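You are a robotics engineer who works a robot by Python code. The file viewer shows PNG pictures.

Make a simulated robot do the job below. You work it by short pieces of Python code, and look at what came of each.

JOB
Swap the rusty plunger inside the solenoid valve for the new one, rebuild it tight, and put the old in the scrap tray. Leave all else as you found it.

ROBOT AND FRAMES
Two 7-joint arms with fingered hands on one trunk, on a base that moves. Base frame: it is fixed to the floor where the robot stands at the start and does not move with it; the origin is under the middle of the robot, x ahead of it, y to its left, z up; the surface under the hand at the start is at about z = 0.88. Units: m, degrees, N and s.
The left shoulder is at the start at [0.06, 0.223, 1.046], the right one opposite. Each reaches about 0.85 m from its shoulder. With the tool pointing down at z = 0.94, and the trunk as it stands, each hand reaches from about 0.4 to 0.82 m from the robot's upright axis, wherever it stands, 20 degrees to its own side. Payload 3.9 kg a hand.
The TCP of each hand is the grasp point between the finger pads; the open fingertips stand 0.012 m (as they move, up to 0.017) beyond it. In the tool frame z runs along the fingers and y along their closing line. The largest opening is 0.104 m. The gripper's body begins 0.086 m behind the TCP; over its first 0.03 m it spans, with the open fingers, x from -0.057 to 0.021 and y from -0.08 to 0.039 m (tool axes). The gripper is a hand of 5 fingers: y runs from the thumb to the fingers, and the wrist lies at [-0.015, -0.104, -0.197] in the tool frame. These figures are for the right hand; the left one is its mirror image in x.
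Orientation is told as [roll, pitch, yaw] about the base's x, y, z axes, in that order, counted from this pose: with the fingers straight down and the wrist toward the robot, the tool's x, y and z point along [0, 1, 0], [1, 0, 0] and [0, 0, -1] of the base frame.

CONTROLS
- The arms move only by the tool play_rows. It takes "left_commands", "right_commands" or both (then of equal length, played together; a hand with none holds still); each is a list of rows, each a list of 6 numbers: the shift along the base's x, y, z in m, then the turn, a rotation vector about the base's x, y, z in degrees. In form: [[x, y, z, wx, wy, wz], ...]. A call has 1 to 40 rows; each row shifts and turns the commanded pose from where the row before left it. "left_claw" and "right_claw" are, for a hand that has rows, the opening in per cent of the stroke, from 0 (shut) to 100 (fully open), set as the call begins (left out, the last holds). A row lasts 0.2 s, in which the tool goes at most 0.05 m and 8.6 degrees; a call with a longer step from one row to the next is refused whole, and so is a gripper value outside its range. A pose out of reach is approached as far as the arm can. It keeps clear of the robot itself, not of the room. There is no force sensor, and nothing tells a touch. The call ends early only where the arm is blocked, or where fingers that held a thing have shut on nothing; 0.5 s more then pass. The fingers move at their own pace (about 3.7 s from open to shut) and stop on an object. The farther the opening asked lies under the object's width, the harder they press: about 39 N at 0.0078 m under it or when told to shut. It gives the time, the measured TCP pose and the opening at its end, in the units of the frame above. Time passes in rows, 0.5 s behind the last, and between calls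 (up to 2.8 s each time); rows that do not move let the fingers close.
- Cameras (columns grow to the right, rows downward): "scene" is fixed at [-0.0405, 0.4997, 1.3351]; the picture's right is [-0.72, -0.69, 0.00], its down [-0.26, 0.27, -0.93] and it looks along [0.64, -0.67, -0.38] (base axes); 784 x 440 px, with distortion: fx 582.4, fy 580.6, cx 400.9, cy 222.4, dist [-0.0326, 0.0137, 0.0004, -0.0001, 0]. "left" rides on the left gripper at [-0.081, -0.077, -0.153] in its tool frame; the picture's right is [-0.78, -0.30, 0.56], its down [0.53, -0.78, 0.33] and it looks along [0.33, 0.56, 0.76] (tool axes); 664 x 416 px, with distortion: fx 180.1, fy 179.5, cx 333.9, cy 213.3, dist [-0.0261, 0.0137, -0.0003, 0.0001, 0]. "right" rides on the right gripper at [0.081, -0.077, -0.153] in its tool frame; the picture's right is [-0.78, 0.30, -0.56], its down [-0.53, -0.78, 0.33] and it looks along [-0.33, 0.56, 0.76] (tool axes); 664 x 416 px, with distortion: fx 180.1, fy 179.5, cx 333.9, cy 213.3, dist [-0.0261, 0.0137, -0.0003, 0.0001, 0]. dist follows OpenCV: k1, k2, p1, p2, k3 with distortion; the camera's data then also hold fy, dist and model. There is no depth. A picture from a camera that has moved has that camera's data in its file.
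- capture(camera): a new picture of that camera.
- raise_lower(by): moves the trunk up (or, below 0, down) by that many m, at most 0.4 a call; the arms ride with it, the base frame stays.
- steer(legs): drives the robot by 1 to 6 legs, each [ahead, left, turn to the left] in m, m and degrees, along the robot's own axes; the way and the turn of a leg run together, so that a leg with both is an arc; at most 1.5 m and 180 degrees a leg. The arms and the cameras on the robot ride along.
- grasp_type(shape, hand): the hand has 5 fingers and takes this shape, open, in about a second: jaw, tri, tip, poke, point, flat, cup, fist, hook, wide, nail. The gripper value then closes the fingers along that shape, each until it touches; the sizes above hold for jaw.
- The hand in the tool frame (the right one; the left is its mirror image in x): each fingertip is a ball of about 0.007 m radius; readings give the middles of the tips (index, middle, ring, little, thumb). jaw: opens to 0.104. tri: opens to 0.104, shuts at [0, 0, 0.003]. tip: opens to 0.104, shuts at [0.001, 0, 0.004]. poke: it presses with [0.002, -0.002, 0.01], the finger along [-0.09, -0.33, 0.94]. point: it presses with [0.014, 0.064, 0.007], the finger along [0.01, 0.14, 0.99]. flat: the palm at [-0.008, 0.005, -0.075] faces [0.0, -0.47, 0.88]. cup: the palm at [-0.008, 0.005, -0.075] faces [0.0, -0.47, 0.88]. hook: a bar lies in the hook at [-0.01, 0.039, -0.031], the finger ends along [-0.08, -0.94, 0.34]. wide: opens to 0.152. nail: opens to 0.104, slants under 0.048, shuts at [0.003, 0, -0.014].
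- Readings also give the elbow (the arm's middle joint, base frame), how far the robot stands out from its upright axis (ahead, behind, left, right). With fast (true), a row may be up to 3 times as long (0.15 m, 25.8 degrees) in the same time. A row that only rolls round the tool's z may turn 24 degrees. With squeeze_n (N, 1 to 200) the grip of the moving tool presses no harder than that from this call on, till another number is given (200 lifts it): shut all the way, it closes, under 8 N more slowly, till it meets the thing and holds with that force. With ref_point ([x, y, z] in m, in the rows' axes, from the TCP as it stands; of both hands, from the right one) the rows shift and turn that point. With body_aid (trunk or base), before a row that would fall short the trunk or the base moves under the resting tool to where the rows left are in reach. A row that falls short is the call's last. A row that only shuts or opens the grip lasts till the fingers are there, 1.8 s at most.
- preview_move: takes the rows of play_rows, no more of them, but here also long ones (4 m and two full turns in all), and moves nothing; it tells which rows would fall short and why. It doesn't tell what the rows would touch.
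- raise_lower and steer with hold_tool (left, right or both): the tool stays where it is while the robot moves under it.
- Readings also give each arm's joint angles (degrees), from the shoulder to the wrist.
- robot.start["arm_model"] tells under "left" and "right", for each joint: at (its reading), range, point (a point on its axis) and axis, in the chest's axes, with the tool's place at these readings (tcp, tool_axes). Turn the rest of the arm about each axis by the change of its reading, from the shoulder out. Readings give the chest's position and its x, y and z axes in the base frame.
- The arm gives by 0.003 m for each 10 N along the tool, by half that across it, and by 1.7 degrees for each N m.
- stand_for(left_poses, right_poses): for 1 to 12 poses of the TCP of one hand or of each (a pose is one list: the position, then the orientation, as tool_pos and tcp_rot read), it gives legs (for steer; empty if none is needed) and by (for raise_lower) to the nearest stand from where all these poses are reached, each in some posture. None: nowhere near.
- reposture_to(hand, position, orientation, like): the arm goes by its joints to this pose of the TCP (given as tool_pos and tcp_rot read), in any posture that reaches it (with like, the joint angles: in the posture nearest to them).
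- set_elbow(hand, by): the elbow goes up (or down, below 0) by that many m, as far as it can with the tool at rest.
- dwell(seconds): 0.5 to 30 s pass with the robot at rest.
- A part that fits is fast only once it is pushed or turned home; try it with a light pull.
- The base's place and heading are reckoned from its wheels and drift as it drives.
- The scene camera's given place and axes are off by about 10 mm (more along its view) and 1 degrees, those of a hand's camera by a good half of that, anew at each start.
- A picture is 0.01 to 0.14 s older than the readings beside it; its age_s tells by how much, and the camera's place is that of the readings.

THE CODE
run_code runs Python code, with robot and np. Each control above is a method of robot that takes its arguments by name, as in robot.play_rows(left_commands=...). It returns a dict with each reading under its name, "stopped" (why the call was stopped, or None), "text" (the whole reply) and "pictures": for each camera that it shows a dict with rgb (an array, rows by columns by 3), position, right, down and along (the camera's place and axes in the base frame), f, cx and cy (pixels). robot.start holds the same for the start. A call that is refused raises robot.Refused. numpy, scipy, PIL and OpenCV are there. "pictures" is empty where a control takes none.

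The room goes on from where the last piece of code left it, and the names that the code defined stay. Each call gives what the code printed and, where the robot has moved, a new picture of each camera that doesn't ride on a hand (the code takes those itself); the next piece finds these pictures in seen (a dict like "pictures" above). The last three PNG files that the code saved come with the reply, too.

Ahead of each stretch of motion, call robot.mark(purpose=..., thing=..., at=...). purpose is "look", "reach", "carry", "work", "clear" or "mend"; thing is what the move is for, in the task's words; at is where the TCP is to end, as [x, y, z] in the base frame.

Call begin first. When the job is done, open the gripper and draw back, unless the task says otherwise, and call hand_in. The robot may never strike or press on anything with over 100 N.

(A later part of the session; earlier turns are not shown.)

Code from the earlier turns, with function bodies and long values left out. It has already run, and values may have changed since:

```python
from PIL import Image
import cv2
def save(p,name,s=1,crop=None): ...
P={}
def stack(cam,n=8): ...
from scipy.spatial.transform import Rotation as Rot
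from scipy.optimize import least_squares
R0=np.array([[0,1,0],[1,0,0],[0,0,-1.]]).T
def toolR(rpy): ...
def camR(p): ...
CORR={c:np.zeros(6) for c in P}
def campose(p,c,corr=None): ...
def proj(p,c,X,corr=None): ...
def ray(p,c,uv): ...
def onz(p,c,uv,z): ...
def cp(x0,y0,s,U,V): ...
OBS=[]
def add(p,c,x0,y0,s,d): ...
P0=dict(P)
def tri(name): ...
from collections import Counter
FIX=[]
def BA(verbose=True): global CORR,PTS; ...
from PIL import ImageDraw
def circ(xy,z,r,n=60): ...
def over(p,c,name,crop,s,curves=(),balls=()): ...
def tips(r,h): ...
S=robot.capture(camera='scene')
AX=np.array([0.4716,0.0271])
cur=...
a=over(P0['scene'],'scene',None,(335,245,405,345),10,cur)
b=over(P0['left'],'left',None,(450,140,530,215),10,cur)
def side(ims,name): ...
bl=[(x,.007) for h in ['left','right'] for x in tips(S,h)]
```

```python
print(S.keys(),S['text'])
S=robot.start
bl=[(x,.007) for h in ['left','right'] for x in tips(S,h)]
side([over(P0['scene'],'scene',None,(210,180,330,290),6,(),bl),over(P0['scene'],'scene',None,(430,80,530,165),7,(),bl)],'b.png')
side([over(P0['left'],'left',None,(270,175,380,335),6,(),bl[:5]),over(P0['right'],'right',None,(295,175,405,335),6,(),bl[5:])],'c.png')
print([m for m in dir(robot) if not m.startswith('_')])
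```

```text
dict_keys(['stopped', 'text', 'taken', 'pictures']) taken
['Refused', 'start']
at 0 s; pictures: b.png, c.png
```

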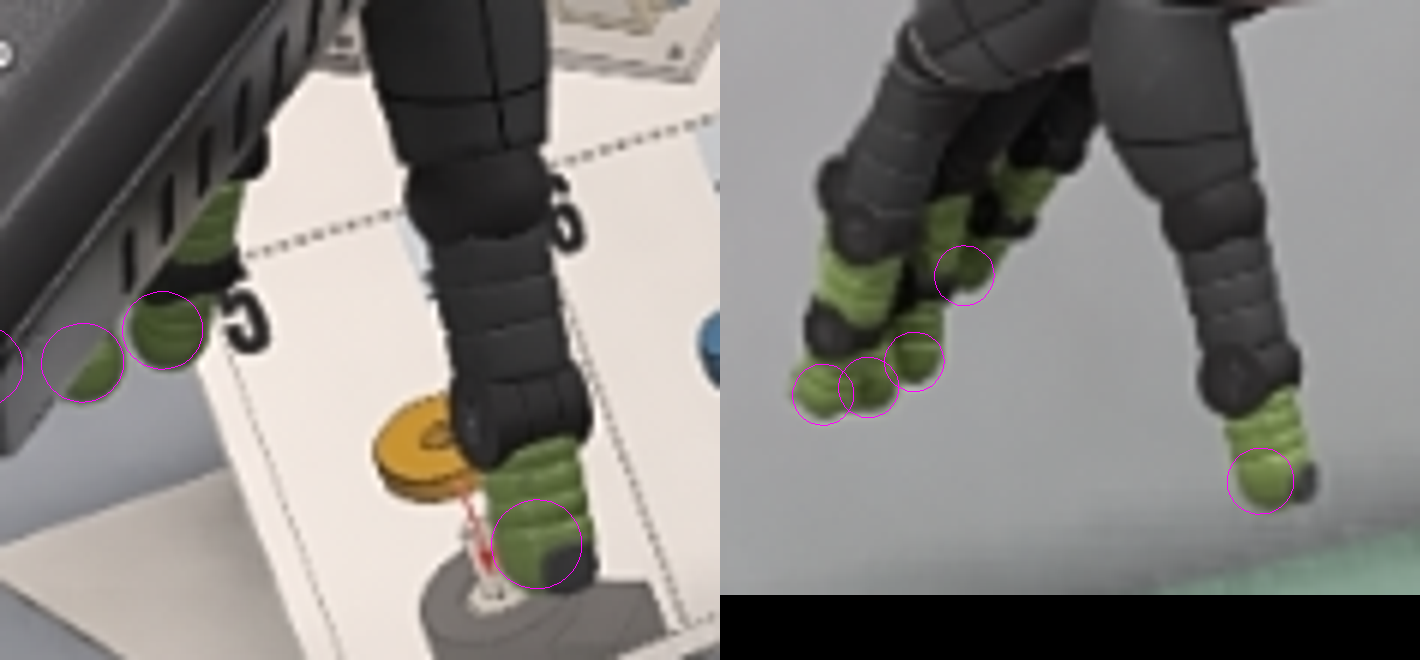

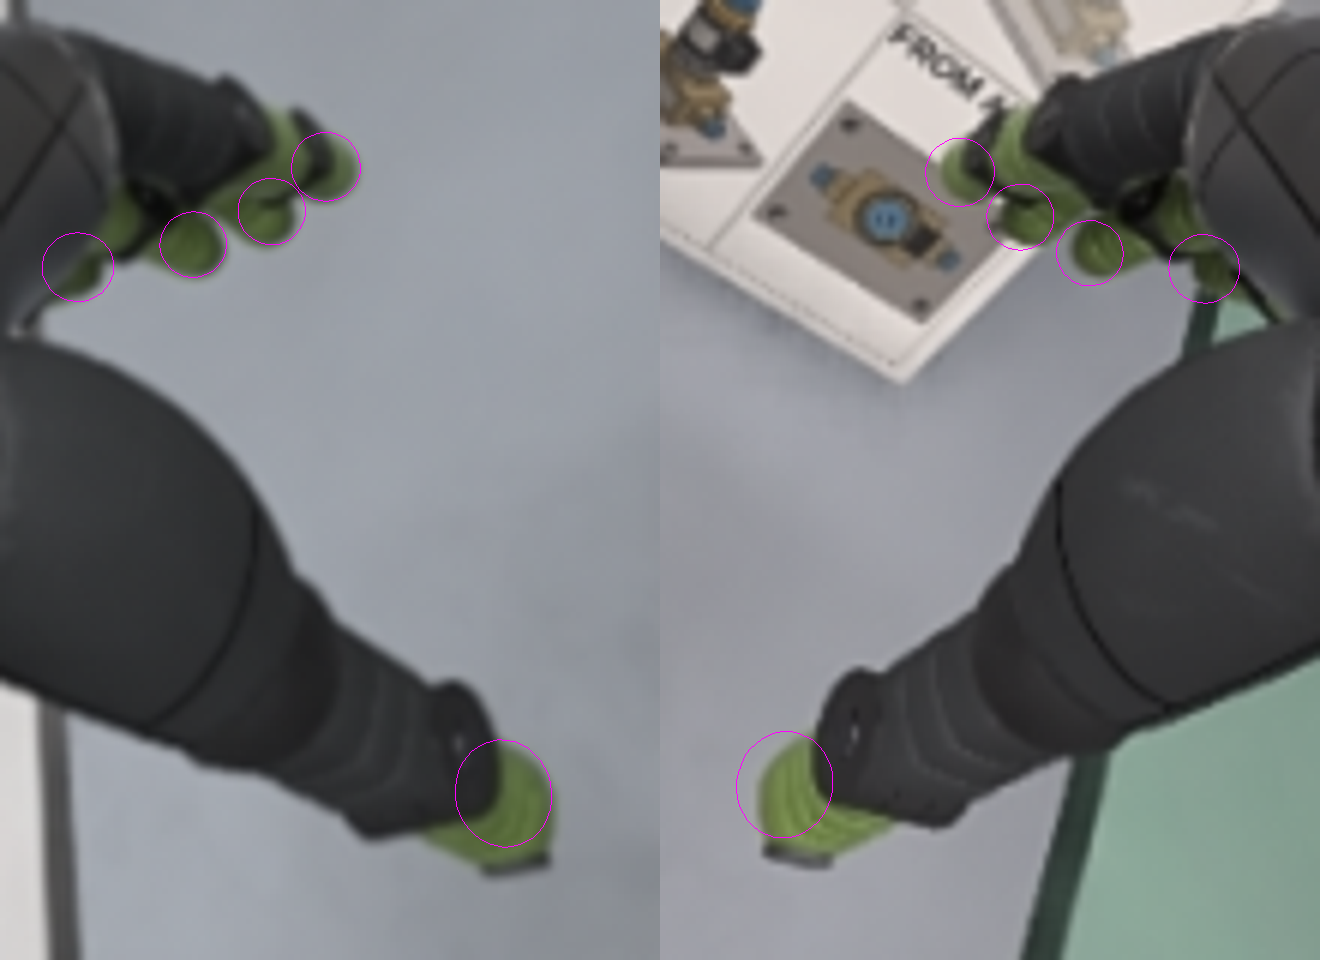

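```python
TL,TR=tips(S,'left'),tips(S,'right')
def fix(p,c,x0,y0,s,X,U,sig): FIX.append((p,c,X,np.array(cp(x0,y0,s,*U)),sig))
FIX.clear()
for i,U in [(3,(168,331)),(2,(85,367))]: fix(P0['scene'],'scene',210,180,6,TL[i],U,.9)
for i,U in [(0,(103,388)),(1,(148,383)),(2,(193,355))]: fix(P0['scene'],'scene',430,80,7,TR[i],U,.8)
for i,U in [(0,(328,168)),(1,(268,213)),(2,(192,247)),(4,(505,797))]: fix(P0['left'],'left',270,175,6,TL[i],U,.9 if i<4 else 1.5)
for i,U in [(0,(310,168)),(1,(368,212)),(2,(442,247)),(4,(148,792))]: fix(P0['right'],'right',295,175,6,TR[i],U,.9 if i<4 else 1.5)
BA()
def ortho(p,c,z,x0=.25,x1=.7,y0=-.4,y1=.35,res=.0008):
    xs=np.arange(x1,x0,-res); ys=np.arange(y1,y0,-res); X,Y=np.meshgrid(xs,ys,indexing='ij')
    W=np.c_[X.ravel(),Y.ravel(),np.full(X.size,z)]
    uv=proj(p,c,W).reshape(*X.shape,2).astype(np.float32)
    im=Image.fromarray(cv2.remap(p['rgb'],uv[...,0],uv[...,1],cv2.INTER_CUBIC)); d=ImageDraw.Draw(im)
    g=.05 if x1-x0>.2 else .01
    for x in np.arange(np.ceil(x0/g)*g,x1,g): d.line([(0,(x1-x)/res),(12,(x1-x)/res)],fill='yellow'); d.text((14,(x1-x)/res-5),'%.2f'%x,fill='yellow')
    for y in np.arange(np.ceil(y0/g)*g,y1,g): d.line([((y1-y)/res,0),((y1-y)/res,12)],fill='yellow'); d.text(((y1-y)/res-10,14),'%.2f'%y,fill='yellow')
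    for x in np.arange(np.ceil(x0/g)*g,x1,g):
        for y in np.arange(np.ceil(y0/g)*g,y1,g): d.ellipse([(y1-y)/res-1,(x1-x)/res-1,(y1-y)/res+1,(x1-x)/res+1],fill='yellow')
    return im
ortho(P0['right'],'right',.88).save('a.png'); ortho(P0['scene'],'scene',.88).save('b.png')
d=np.array([.4716,.027,1.003])-S['right_tool_pos']
for sg in (1,-1):
    r=robot.preview_move(right_commands=[list(d)+[0,0,30]]+[[0,0,0,0,0,10*sg]]*18); print(r['text'])
d=np.array([.4716,.027,1.003])-S['left_tool_pos']
for sg in (1,-1):
    r=robot.preview_move(left_commands=[list(d)+[0,0,-30]]+[[0,0,0,0,0,10*sg]]*18); print(r['text'])
print(r)
```

```text
rms 3.6253268255563316
scene [-0.0111 -0.0015 -0.0129] [ 0.4341  0.5519 -0.83  ]
left [ 0.0008 -0.0003  0.0024] [-0.1752 -0.5014  0.0052]
right [-0.0034  0.0012 -0.0022] [-0.0521  0.2694  0.9727]
sNL [0.442  0.0915 0.887 ] [0.0015 0.001  0.0023]
sFL [0.5186 0.084  0.887 ] [0.002  0.001  0.0023]
sNR [ 0.4296 -0.0256  0.8871] [0.0013 0.001  0.0023]
nut [0.4741 0.0286 1.0036] [0.0011 0.0008 0.0014]
pNL [0.4317 0.1037 0.8835] [0.0015 0.0011 0.0024]
pFL [0.5311 0.0941 0.8835] [0.0019 0.001  0.0023]
pNR [ 0.4173 -0.0361  0.8836] [0.0013 0.001  0.0023]
pl [ 0.5134 -0.1787  0.9261] [0.0015 0.0013 0.0021]
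gFL [ 0.5409 -0.1564  0.8778] [0.0018 0.0012 0.0024]
gNL [ 0.4919 -0.1509  0.8778] [0.0015 0.0012 0.0024]
gNR [ 0.4858 -0.2011  0.8778] [0.0015 0.0014 0.0024]
cNR [ 0.4594 -0.006   0.9754] [0.0011 0.0009 0.0017]
cFR [ 0.4811 -0.0076  0.9762] [0.0012 0.0008 0.0016]
bNL [0.4566 0.0622 0.9177] [0.0014 0.001  0.002 ]
bFL [0.4977 0.0587 0.9177] [0.0017 0.001  0.002 ]
bNR [ 0.4501 -0.0005  0.9176] [0.0013 0.0009 0.002 ]
kBR [ 0.6306 -0.3402  0.88  ] [0.0026 0.0026 0.0026]
kBL [0.6327 0.0854 0.8801] [0.0026 0.0012 0.0026]
kTR [ 0.7796 -0.3382  1.1443] [0.0049 0.0037 0.0019]
right hand would fall short: row 6, 7, 8, 9, 10, 11, 12, 13, 14, 15, 16, 17, 18, 19 (row 6: joint 7 at its end (1 is at the shoulder); short by 0.002 m and 11.0 degrees; the last pose is in reach with the trunk moved by 0.15 m; with body_aid the robot looks for a place from which the rows are in reach)
right fingertips at the last pose, as now bent (base frame): [[0.423, -0.007, 1.001], [0.413, 0.007, 1.0], [0.405, 0.022, 1.004], [0.399, 0.036, 1.023], [0.521, 0.057, 1.002]]
right hand would fall short: row 15, 16, 17, 18, 19 (row 15: the arm would meet the robot's body; short by 0.0 m and 9.0 degrees; the last pose is in reach with the trunk moved by 0.15 m; with body_aid the robot looks for a place from which the rows are in reach)
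right fingertips at the last pose, as now bent (base frame): [[0.423, -0.007, 1.001], [0.413, 0.007, 1.0], [0.405, 0.022, 1.004], [0.399, 0.036, 1.023], [0.521, 0.057, 1.002]]
left hand would fall short: row 18, 19 (row 18: joint 3, 6, 7 at its end (1 is at the shoulder); short by 0.001 m and 6.0 degrees; another posture of the arm reaches the last pose; with body_aid the robot looks for a place from which the rows are in reach)
left fingertips at the last pose, as now bent (base frame): [[0.423, 0.06, 1.001], [0.414, 0.046, 1.0], [0.404, 0.032, 1.004], [0.399, 0.017, 1.023], [0.521, -0.003, 1.002]]
every row is in reach
left fingertips at the last pose, as now bent (base frame): [[0.423, 0.06, 1.001], [0.414, 0.046, 1.0], [0.404, 0.032, 1.004], [0.399, 0.017, 1.023], [0.521, -0.003, 1.002]]
{'stopped': None, 'text': 'every row is in reach\nleft fingertips at the last pose, as now bent (base frame): [[0.423, 0.06, 1.001], [0.414, 0.046, 1.0], [0.404, 0.032, 1.004], [0.399, 0.017, 1.023], [0.521, -0.003, 1.002]]', 'every row is in reach': '', 'left fingertips at the last pose, as now bent (base frame)': [[0.423, 0.06, 1.001], [0.414, 0.046, 1.0], [0.404, 0.032, 1.004], [0.399, 0.017, 1.023], [0.521, -0.003, 1.002]], 'pictures': {}}
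at 0 s; pictures: scene, a.png, b.png
```

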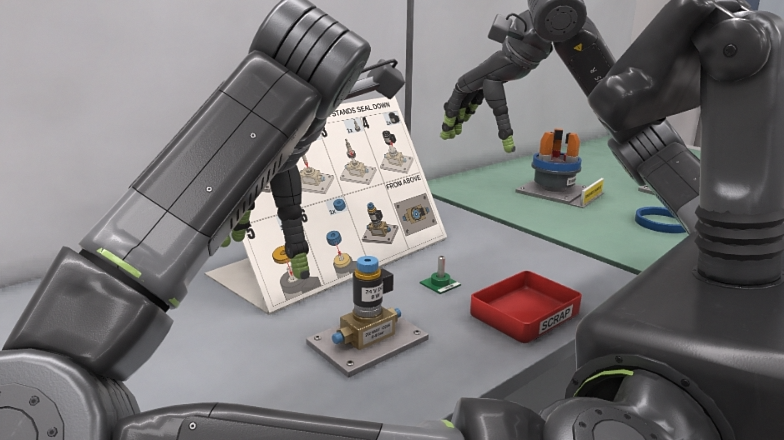

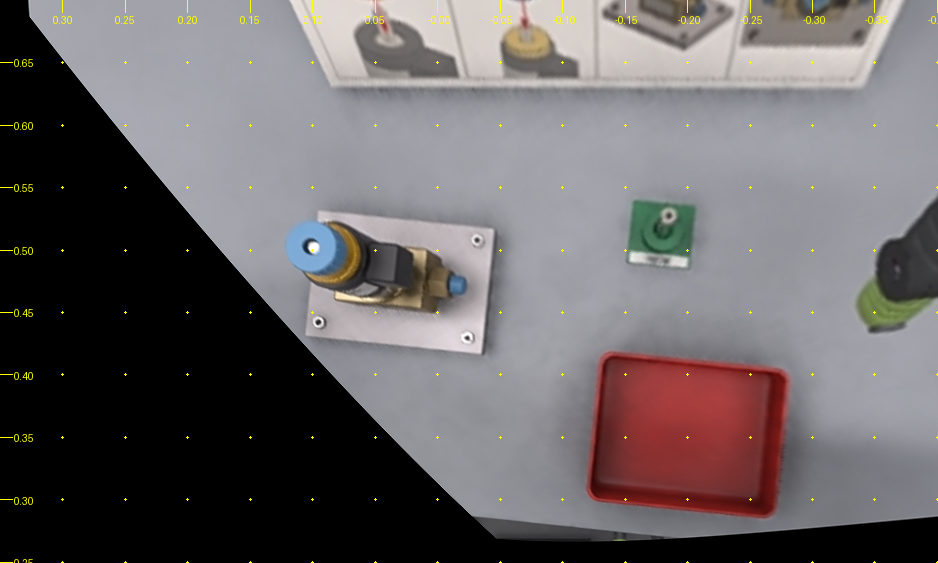

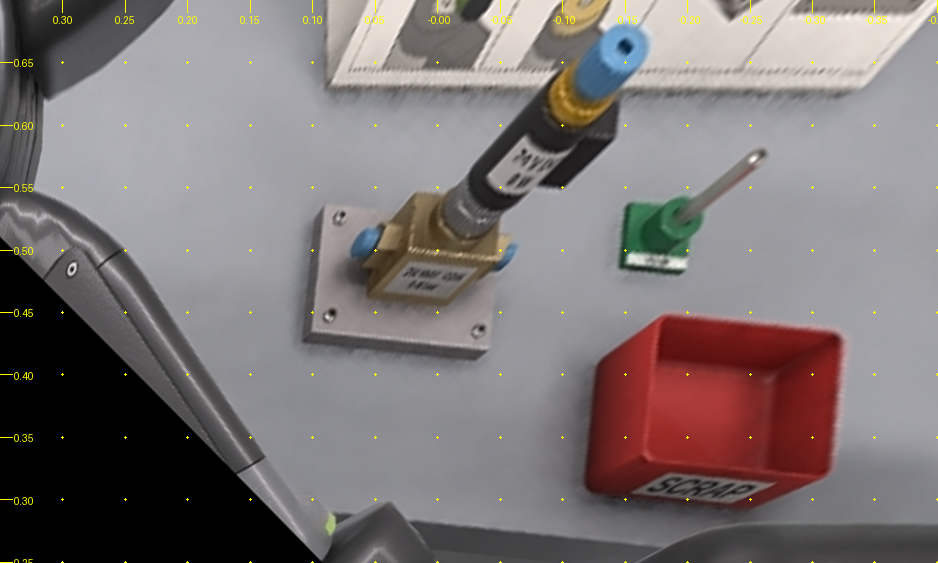

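```python
def resid(th=.6):
    for p,c,X,uv,s in FIX:
        e=proj(p,c,X)-uv
        if np.abs(e).max()>th: print('fix',c,X,uv,e)
    for p,c,k,uv in OBS:
        if k in PTS:
            e=proj(p,c,PTS[k])-uv
            if np.abs(e).max()>th: print(c,k,e)
resid(.3)
```

```text
fix scene [0.4846 0.2558 1.1118] [237.5    234.6667] [-38.7682  -6.4131]
fix scene [0.4883 0.2408 1.0926] [223.6667 240.6667] [-11.6382  -0.3683]
fix scene [ 0.5461 -0.2302  1.1229] [450.6429 134.2143] [ 0.1923 -0.4   ]
fix left [0.4865 0.2062 1.09  ] [324.1667 202.5   ] [ 0.4984 -0.0204]
fix left [0.4866 0.2224 1.0884] [314.1667 210.    ] [1.3848 0.0921]
fix left [0.4883 0.2408 1.0926] [301.5    215.6667] [0.8718 0.0578]
fix left [0.3688 0.2117 1.0907] [353.6667 307.3333] [1.7584 0.9936]
fix right [ 0.5461 -0.2471  1.1264] [368.1667 215.6667] [-0.511   0.2262]
fix right [ 0.4291 -0.2181  1.1247] [319.1667 306.5   ] [-0.8909 -1.2696]
scene pNR [-0.3056 -0.0113]
scene gNL [-0.4261  0.0519]
scene cNR [0.0504 0.437 ]
scene bNL [ 0.3098 -0.0436]
scene bNR [-0.5591  0.1455]
left sNR [-0.2585  0.3349]
left pNR [0.0707 0.3932]
left cNR [ 0.0212 -0.4218]
left bNL [-0.6364 -0.0553]
left bNR [ 0.6774 -0.2334]
right pl [-0.1009  0.3198]
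right kBL [ 0.393  -0.3546]
scene kBR [-0.0905 -0.4274]
scene kBL [0.4606 0.1639]
left kBL [-0.3542  0.6943]
at 0 s; pictures: none, as the robot has not moved
```

```python
FIX[0]=(FIX[0][0],'scene',TL[0],FIX[0][3],.9); FIX[1]=(FIX[1][0],'scene',TL[1],FIX[1][3],.9)
BA(); resid()
AM=S['arm_model']
def fk(h,q):
    m=AM[h]; R=np.eye(3); t=np.zeros(3); pts=[]
    for i in range(7):
        p=np.array(m['point'][i]); a=np.array(m['axis'][i]); a=a/np.linalg.norm(a)
        pts.append(R@p+t)
        Ri=Rot.from_rotvec(a*np.radians(q[i]-m['at'][i])).as_matrix()
        t=t+R@(p-Ri@p); R=R@Ri
    return R@np.array(m['tcp'])+t, R@np.array(m['tool_axes']).T, np.array(pts)
for yaws in ([-60,0,60,90,120],[-30,30,90,120,150]):
  print(robot.stand_for(right_poses=[[.473,.028,z,0,0,y] for y in yaws for z in (1.003,.94)])['text'])
print(robot.stand_for(right_poses=[[.36,-.19,.93,0,0,0],[.513,-.178,.92,0,0,0],[.473,.028,1.07,0,0,0]])['text'])
for z in (1.003,.94):
  d=np.array([.473,.028,z])-S['right_tool_pos']
  for sg in (1,-1):
    r=robot.preview_move(right_commands=[list(d)+[0,0,0]]+[[0,0,0,0,0,10*sg]]*15); print(z,sg,r['text'].split('\n')[0])
```

```text
rms 0.4788914377514564
scene [-0.0088 -0.     -0.0014] [ 0.6385  0.5095 -0.9445]
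left [ 0.0013 -0.0012  0.0009] [-0.3862 -0.3142 -0.1116]
right [-0.0028  0.0012 -0.0028] [-0.0276  0.0069  0.7932]
sNL [0.4393 0.0898 0.8921] [0.0011 0.0007 0.0014]
sFL [0.5148 0.0824 0.8921] [0.0015 0.0008 0.0015]
sNR [ 0.4277 -0.0261  0.8921] [0.0011 0.0009 0.0014]
nut [0.4719 0.0278 1.0065] [0.0008 0.0007 0.001 ]
pNL [0.4291 0.1018 0.8886] [0.0011 0.0007 0.0015]
pFL [0.5271 0.0924 0.8887] [0.0013 0.0007 0.0015]
pNR [ 0.4155 -0.0365  0.8887] [0.0011 0.0009 0.0015]
pl [ 0.5111 -0.1774  0.9305] [0.0012 0.0012 0.0015]
gFL [ 0.538  -0.1551  0.883 ] [0.0014 0.001  0.0016]
gNL [ 0.4895 -0.1499  0.883 ] [0.0012 0.0011 0.0016]
gNR [ 0.484  -0.1994  0.883 ] [0.0013 0.0012 0.0016]
cNR [ 0.4573 -0.0065  0.9787] [0.0009 0.0007 0.0011]
cFR [ 0.4789 -0.0081  0.9795] [0.0009 0.0007 0.0011]
bNL [0.454  0.0609 0.9221] [0.001  0.0007 0.0013]
bFL [0.4945 0.0575 0.9221] [0.0013 0.0008 0.0013]
bNR [ 0.4479 -0.0012  0.922 ] [0.001  0.0008 0.0013]
kBR [ 0.6269 -0.3361  0.8854] [0.0021 0.002  0.0018]
kBL [0.6271 0.0839 0.8855] [0.0017 0.0009 0.0017]
kTR [ 0.7735 -0.3333  1.1458] [0.0043 0.0032 0.0018]
fix right [ 0.4291 -0.2181  1.1247] [319.1667 306.5   ] [-1.0307 -1.6637]
left bNR [ 0.7514 -0.2669]
legs: [[0.075, 0.0, 0.0]]
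by: 0.0
legs: [[0.075, 0.0, 0.0]]
by: 0.0
legs: []
by: -0.1
1.003 1 right hand would fall short: row 9, 10, 11, 12, 13, 14, 15, 16 (row 9: joint 7 at its end (1 is at the shoulder); short by 0.001 m and 11.0 degrees; another posture of the arm reaches the last pose; with body_aid the robot looks for a place from which the rows are in reach)
1.003 -1 right hand would fall short: row 12, 13, 14, 15, 16 (row 12: the arm would meet the robot's body; short by 0.001 m and 10.0 degrees; the last pose is in reach with the trunk moved by 0.15 m; with body_aid the robot looks for a place from which the rows are in reach)
0.94 1 right hand would fall short: row 9, 10, 11, 12, 13, 14, 15, 16 (row 9: joint 7 at its end (1 is at the shoulder); short by 0.001 m and 11.0 degrees; another posture of the arm reaches the last pose; with body_aid the robot looks for a place from which the rows are in reach)
0.94 -1 every row is in reach
at 0 s; pictures: scene
```

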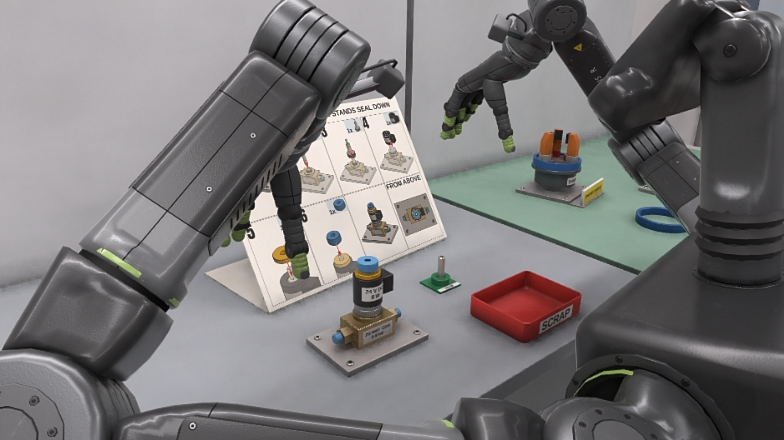

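```python
def ik(h,pos,rpy,q0,st):
    C=np.array(st['chest axes']).T; c0=np.array(st['chest position']); Rt=toolR(rpy); rg=np.array(AM[h]['range'])
    def f(q):
        p,R,_=fk(h,q); return np.r_[(C@p+c0-pos)*1000,np.degrees(Rot.from_matrix(Rt.T@C@R).as_rotvec())*3,(q-q0)*.01]
    s=least_squares(f,np.clip(q0,rg[:,0]+.01,rg[:,1]-.01),bounds=(rg[:,0],rg[:,1])); return s.x,np.abs(s.fun[:6]).max(),fk(h,s.x)[2]@C.T+c0
AX=np.array([.4717,.0279])
ims=[]
for z in (1.003,.94):
  q=np.array(S['left_joint angles'])
  for y in (30,0,-30,-60,-90,-120,-150,-180):
    q,e,pts=ik('left',np.r_[AX,z],[0,0,y],q,S); print(z,y,q.round(),round(e,2),pts[3],pts[5])
    if y in (0,-90,-150):
        b=[(pts[1]*(1-t)+pts[3]*t,.05) for t in np.linspace(0,1,5)]+[(pts[3]*(1-t)+pts[5]*t,.042) for t in np.linspace(0,1,6)]+[(pts[5]*(1-t)+np.r_[AX,z]*t,.035) for t in np.linspace(0,.8,5)]
        ims.append(over(P0['scene'],'scene',None,(100,0,600,440),1,(),b))
side(ims[:3],'a.png');side(ims[3:],'b.png')
```

```text
1.003 30 [ 119.   15.  -82.  104.   76. -115.  112.] 0.0 [0.3638 0.2877 1.1517] [ 0.3737 -0.0113  1.2002]
1.003 0 [116.  24. -78. 111.  73. -99.  84.] 0.0 [0.3539 0.3386 1.1351] [0.3672 0.0429 1.2002]
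1.003 -30 [111.  31. -73. 112.  78. -85.  52.] 0.0 [0.3437 0.3773 1.1049] [0.3887 0.0931 1.2002]
1.003 -60 [104.  33. -66. 105.  91. -79.  14.] 0.0 [0.344  0.3857 1.0717] [0.4325 0.1259 1.2002]
1.003 -90 [ 99.  28. -60.  93. 105. -86. -22.] 0.0 [0.3577 0.3613 1.0493] [0.4867 0.1324 1.2002]
1.003 -120 [  98.   19.  -57.   78.  114. -101.  -52.] 0.0 [0.3749 0.3157 1.0465] [0.5369 0.1109 1.2002]
1.003 -150 [ 103.   11.  -64.   64.  122. -115.  -80.] 0.0 [0.3837 0.2699 1.0732] [0.5697 0.0671 1.2002]
1.003 -180 [ 126.    3. -111.   55.  151. -115. -126.] 0.02 [0.3569 0.2216 1.1854] [0.5761 0.0129 1.2003]
0.94 30 [ 109.   15.  -83.  108.   68. -115.  115.] 0.0 [0.3766 0.2895 1.1008] [ 0.3737 -0.0113  1.1372]
0.94 0 [108.  25. -81. 116.  65. -98.  88.] 0.0 [0.3621 0.3426 1.0926] [0.3672 0.0429 1.1372]
0.94 -30 [104.  33. -77. 117.  70. -80.  55.] 0.0 [0.3442 0.3855 1.0711] [0.3887 0.0931 1.1372]
0.94 -60 [ 98.  35. -71. 110.  86. -72.  15.] 0.0 [0.3378 0.3981 1.0435] [0.4325 0.1259 1.1372]
0.94 -90 [ 93.  31. -64.  98. 102. -79. -24.] 0.0 [0.3494 0.3762 1.0209] [0.4867 0.1324 1.1372]
0.94 -120 [ 93.  22. -62.  83. 112. -95. -55.] 0.0 [0.3683 0.332  1.0167] [0.5369 0.1109 1.1372]
0.94 -150 [  95.   13.  -63.   69.  116. -112.  -82.] 0.0 [0.3829 0.2788 1.0269] [0.5697 0.0671 1.1372]
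0.94 -180 [ 111.    7.  -92.   60.  132. -115. -118.] 0.01 [0.3814 0.2434 1.1086] [0.5761 0.0129 1.1373]
at 0 s; pictures: a.png, b.png
```

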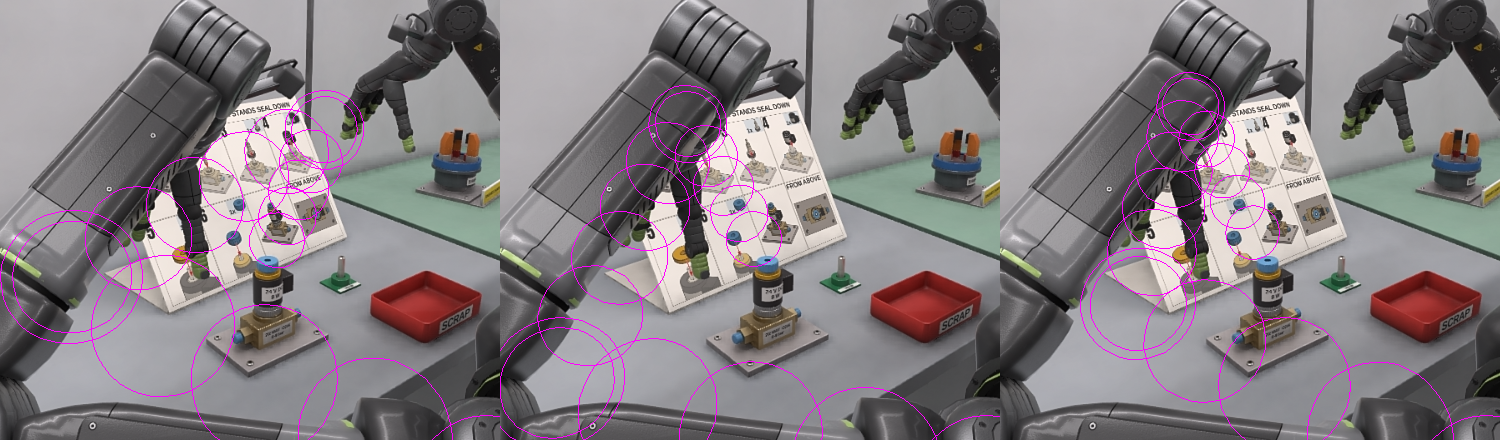

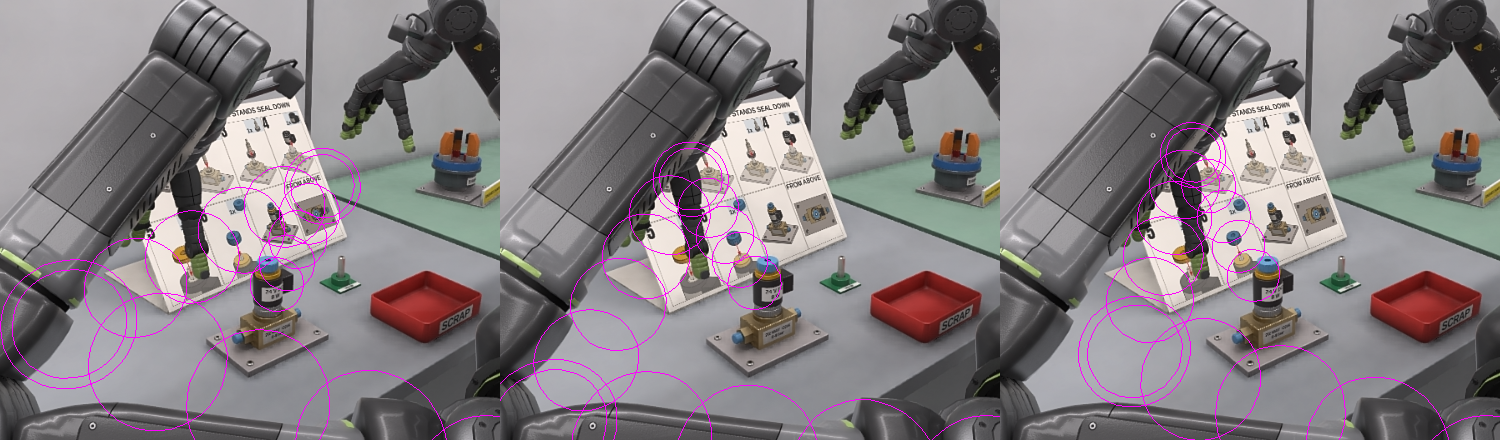

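```python
CMD={h:[np.array(S[h+'_tool_pos'],float),toolR(S[h+'_tcp_rot'])] for h in ('left','right')}
LAST=S
def rpy_of(R): return Rot.from_matrix(R@R0.T).as_euler('xyz',degrees=True)
def show(r,h):
    print('t',r['t'],'stop',r['stopped'],h,'pos',r[h+'_tool_pos'],'rot',r[h+'_tcp_rot'],'open',r[h+'_opening'],'| cmd',CMD[h][0],rpy_of(CMD[h][1]).round(1))
    print('   tips',r[h+'_fingertips'],'q',r[h+'_joint angles'],'base',r['robot x, y, heading'],'chest',r['chest position'])
def mkrows(h,wps,rpy=None,v=.03,w=8.0,rnd=.03,n=None,rspan=(0,1)):
    p0,Ra=CMD[h]; pts=[p0]+[np.array(x,float) for x in wps]; path=[pts[0]]
    for i in range(1,len(pts)-1):
        a,b,c=pts[i-1:i+2]; la,lc=np.linalg.norm(a-b),np.linalg.norm(c-b)
        A=b+(a-b)/la*min(rnd,la/2); C=b+(c-b)/lc*min(rnd,lc/2)
        path+=[(1-t)**2*A+2*t*(1-t)*b+t*t*C for t in np.linspace(0,1,12)]
    path=np.array(path+[pts[-1]]); s=np.r_[0,np.cumsum(np.linalg.norm(np.diff(path,axis=0),axis=1))]
    rv=np.zeros(3) if rpy is None else np.degrees(Rot.from_matrix(toolR(rpy)@Ra.T).as_rotvec())
    def prof(n):
        k=np.arange(n); wv=np.minimum(1,np.minimum(k+1,n-k)/3.); return np.r_[0,np.cumsum(wv)]/wv.sum()
    N=n or 1
    while True:
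        u=prof(N); ur=np.clip((u-rspan[0])/(rspan[1]-rspan[0]),0,1)
        if np.diff(u).max()*s[-1]<=v and np.diff(ur).max()*np.linalg.norm(rv)<=w: break
        N+=1
    Q=np.array([np.interp(u*s[-1],s,path[:,k]) for k in range(3)]).T if s[-1]>1e-7 else np.tile(p0,(N+1,1))
    return np.c_[np.diff(Q,axis=0),np.outer(np.diff(ur),rv)]
def book(h,rows):
    for q in rows: CMD[h]=[CMD[h][0]+q[:3],Rot.from_rotvec(np.radians(q[3:])).as_matrix()@CMD[h][1]]
def play(h,rows,claw=None,quiet=False,**kw):
    global LAST
    rows=np.array(rows,float)
    a={h+'_commands':rows.tolist()}
    if claw is not None: a[h+'_claw']=float(claw)
    r=robot.play_rows(**a,**kw); book(h,rows); LAST=r
    if not quiet: show(r,h)
    if r['stopped']: print(r['text']); raise RuntimeError('stopped')
    return r
def go(h,wps,rpy=None,claw=None,sq=None,**k):
    return play(h,mkrows(h,wps,rpy,**k),claw,**({'squeeze_n':sq} if sq else {}))
def pv(h,rows): print(robot.preview_move(**{h+'_commands':np.array(rows).tolist()})['text'].split('\n')[0])
def pct(w): return w/.104*100
def snap(n=6): return {c:stack(c,n if c!='scene' else 2) for c in ('scene','left','right')}
tgt=[AX[0],AX[1],1.04]
robot.mark(purpose='reach',thing='blue cap nut of the solenoid valve',at=[AX[0],AX[1],1.008])
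r=robot.grasp_type(shape='tri',hand='left'); show(r,'left')
rows=mkrows('left',[[AX[0],AX[1]+.01,1.075],tgt],[0,0,-135]); print(len(rows)); pv('left',rows)
r=play('left',rows,pct(.045)); print(r['text'])
P1=snap(); S1=r
bl=[(x,.007) for x in tips(r,'left')]
cur=[circ(AX,1.0065,.0145)]
over(P1['left'],'left','a.png',(180,130,480,400),4,cur,bl)
side([over(P1['scene'],'scene',None,(310,190,420,300),7,cur,bl),over(P1['right'],'right',None,(0,110,150,260),5,cur,bl)],'b.png')
```

```text
t 0.9 stop None left pos [0.4275, 0.2125, 1.0928] rot [0.0, 0.1, 0.0] open 0.102 | cmd [0.4279 0.2123 1.0929] [0.  0.1 0. ]
   tips [[-0.0082, 0.0584, 0.003], [0.009, 0.0595, 0.0037], [0.025, -0.0077, -0.0501], [0.0354, -0.0101, -0.0554], [-0.0006, -0.0591, 0.0023]] q [111.0, 48.8, -49.7, 118.1, 83.7, -115.3, 62.0] base [0.0006, 0.0025, 0.2] chest [0.0225, 0.0004, 1.0519]
19
every row is in reach
t 5.8 stop None left pos [0.4704, 0.0262, 1.0404] rot [0.0, -0.2, -135.1] open 0.0446 | cmd [0.4717 0.0279 1.04  ] [   0.    0. -135.]
   tips [[-0.0096, 0.0292, 0.0039], [0.0093, 0.03, 0.0039], [0.0251, -0.0069, -0.0544], [0.0361, -0.0095, -0.0624], [0.0, -0.0302, 0.0034]] q [107.6, 15.5, -64.5, 67.7, 125.3, -107.5, -66.3] base [0.0006, 0.0025, 0.2] chest [0.0225, 0.0004, 1.0524]
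t: 5.8
left_tool_pos: [0.4704, 0.0262, 1.0404]
left_tcp_rot: [0.0, -0.2, -135.1]
left_opening: 0.0446
left_shape: tri
left_fingertips: [[-0.0096, 0.0292, 0.0039], [0.0093, 0.03, 0.0039], [0.0251, -0.0069, -0.0544], [0.0361, -0.0095, -0.0624], [0.0, -0.0302, 0.0034]]
left_joint angles: [107.6, 15.5, -64.5, 67.7, 125.3, -107.5, -66.3]
left_elbow: [0.3745, 0.2914, 1.0973]
right_tool_pos: [0.4862, -0.2196, 1.126]
right_tcp_rot: [0.2, 0.1, -0.1]
right_opening: 0.1037
right_shape: jaw
right_fingertips: [[0.0057, 0.0583, 0.0029], [-0.0116, 0.0589, 0.0039], [-0.0285, 0.059, 0.0003], [-0.0433, 0.057, -0.0186], [0.0003, -0.0581, 0.0023]]
right_joint angles: [112.3, 42.8, -50.1, 102.8, -103.9, 115.1, -129.4]
right_elbow: [0.3007, -0.4345, 1.111]
left joints allow a turn about the tool's z of: [30.0, -250.0]
trunk travel left (down, up): [-0.171, 0.221]
robot x, y, heading: [0.0006, 0.0025, 0.2]
stands out: [0.616, 0.425, 0.372, 0.515]
chest position: [0.0225, 0.0004, 1.0524]
chest axes: [[0.9846, 0.0001, -0.1751], [0.0, 1.0, 0.0008], [0.1751, -0.0008, 0.9846]]
at 6 s; pictures: scene, a.png, b.png
```

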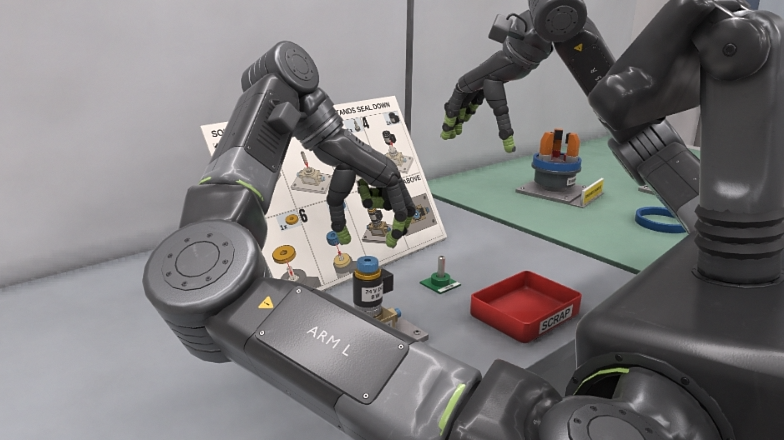

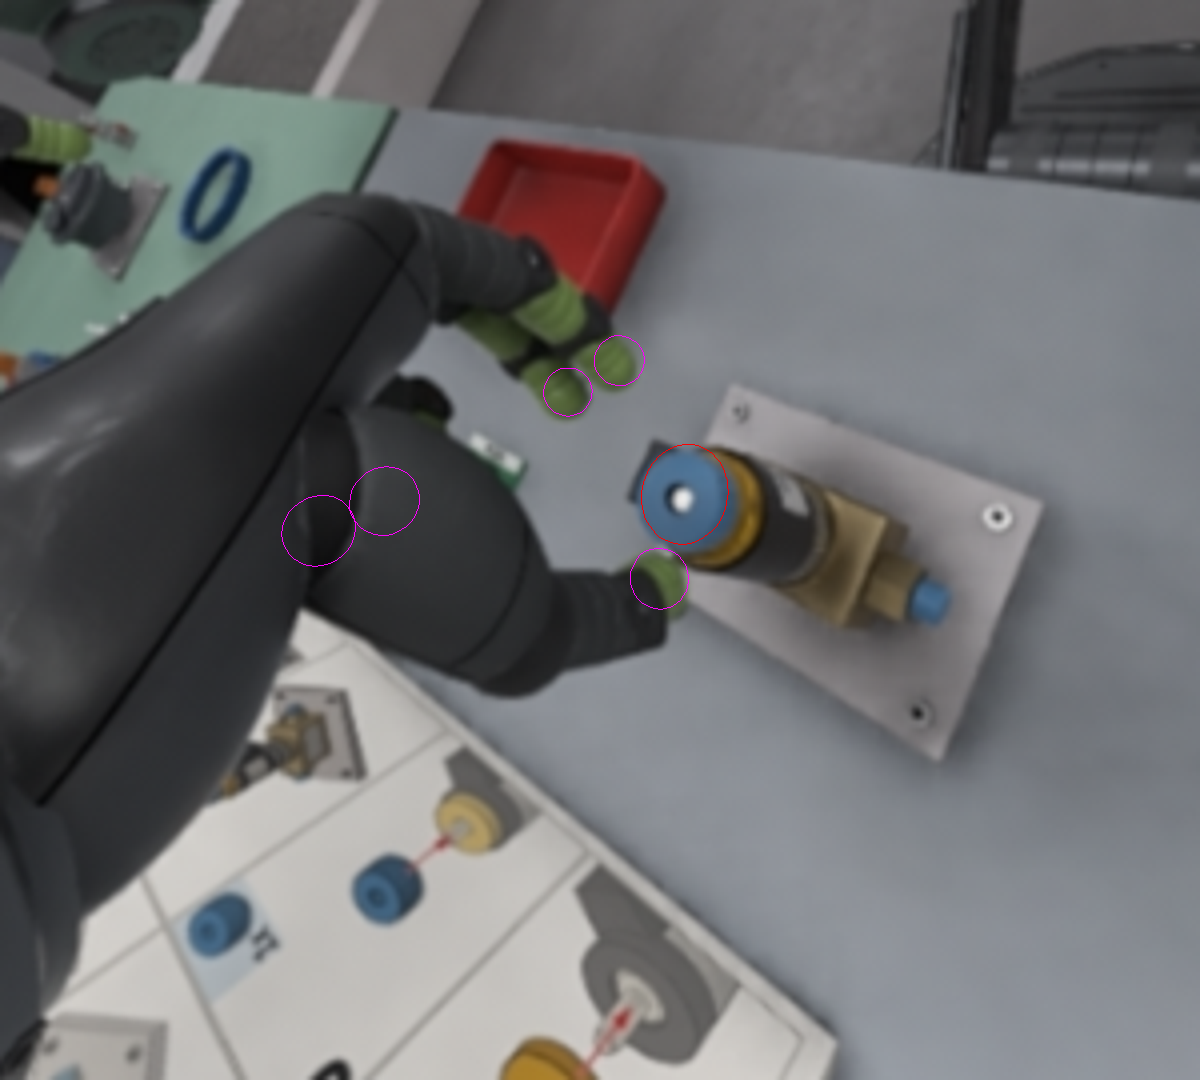

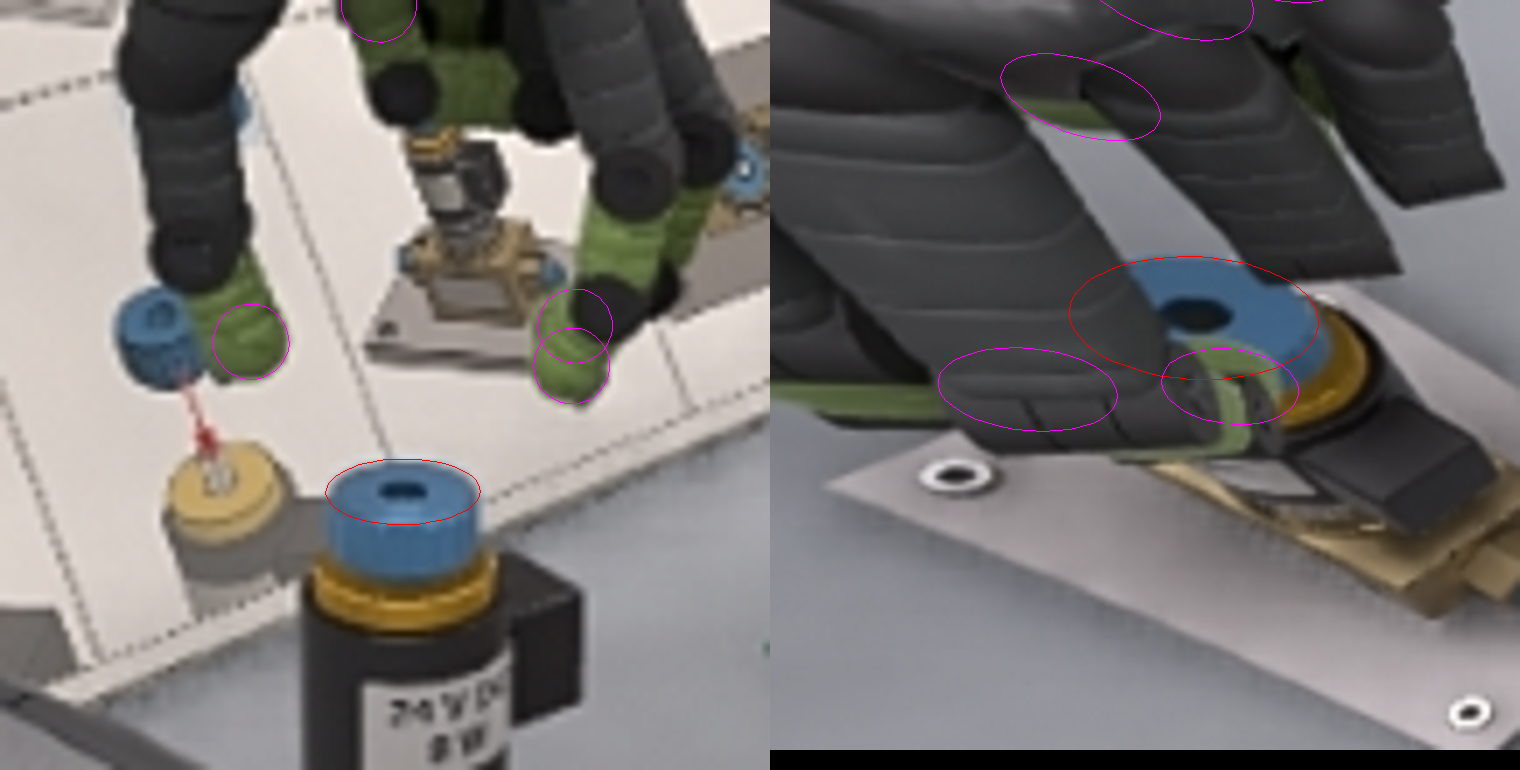

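```python
save(P1['left'],'a.png',9,(310,205,450,325))
save(P1['scene'],'b.png',6,(190,90,450,300))
print(P1['left']['position'], np.array(S1['left_tool_pos'])+toolR(S1['left_tcp_rot'])@np.array([-.081,-.077,-.153]))
print(P0['left']['position'], np.array(S['left_tool_pos'])+toolR(S['left_tcp_rot'])@np.array([-.081,-.077,-.153]))
print(P0['right']['position'],P1['right']['position'],P0['right']['along'],P1['right']['along'])
for st in (S,S1):
    for h in ('left','right'):
        p,R,_=fk(h,st[h+'_joint angles']); C=np.array(st['chest axes']).T
        print(h,C@p+st['chest position'],st[h+'_tool_pos'])
```

```text
[0.4683 0.1387 1.1937] [0.4681 0.1383 1.1931]
[0.3517 0.1301 1.2459] [0.3512 0.1313 1.246 ]
[ 0.4123 -0.137   1.2786] [ 0.4116 -0.1372  1.2802] [ 0.5551 -0.3335 -0.7619] [ 0.5544 -0.3344 -0.7622]
left [0.4262 0.2114 1.0948] [0.4279, 0.2123, 1.0929]
right [ 0.485  -0.2179  1.1282] [0.4872, -0.2185, 1.1269]
left [0.4686 0.0283 1.0423] [0.4704, 0.0262, 1.0404]
right [ 0.4841 -0.2183  1.1281] [0.4862, -0.2196, 1.126]
at 6 s; pictures: a.png, b.png
```

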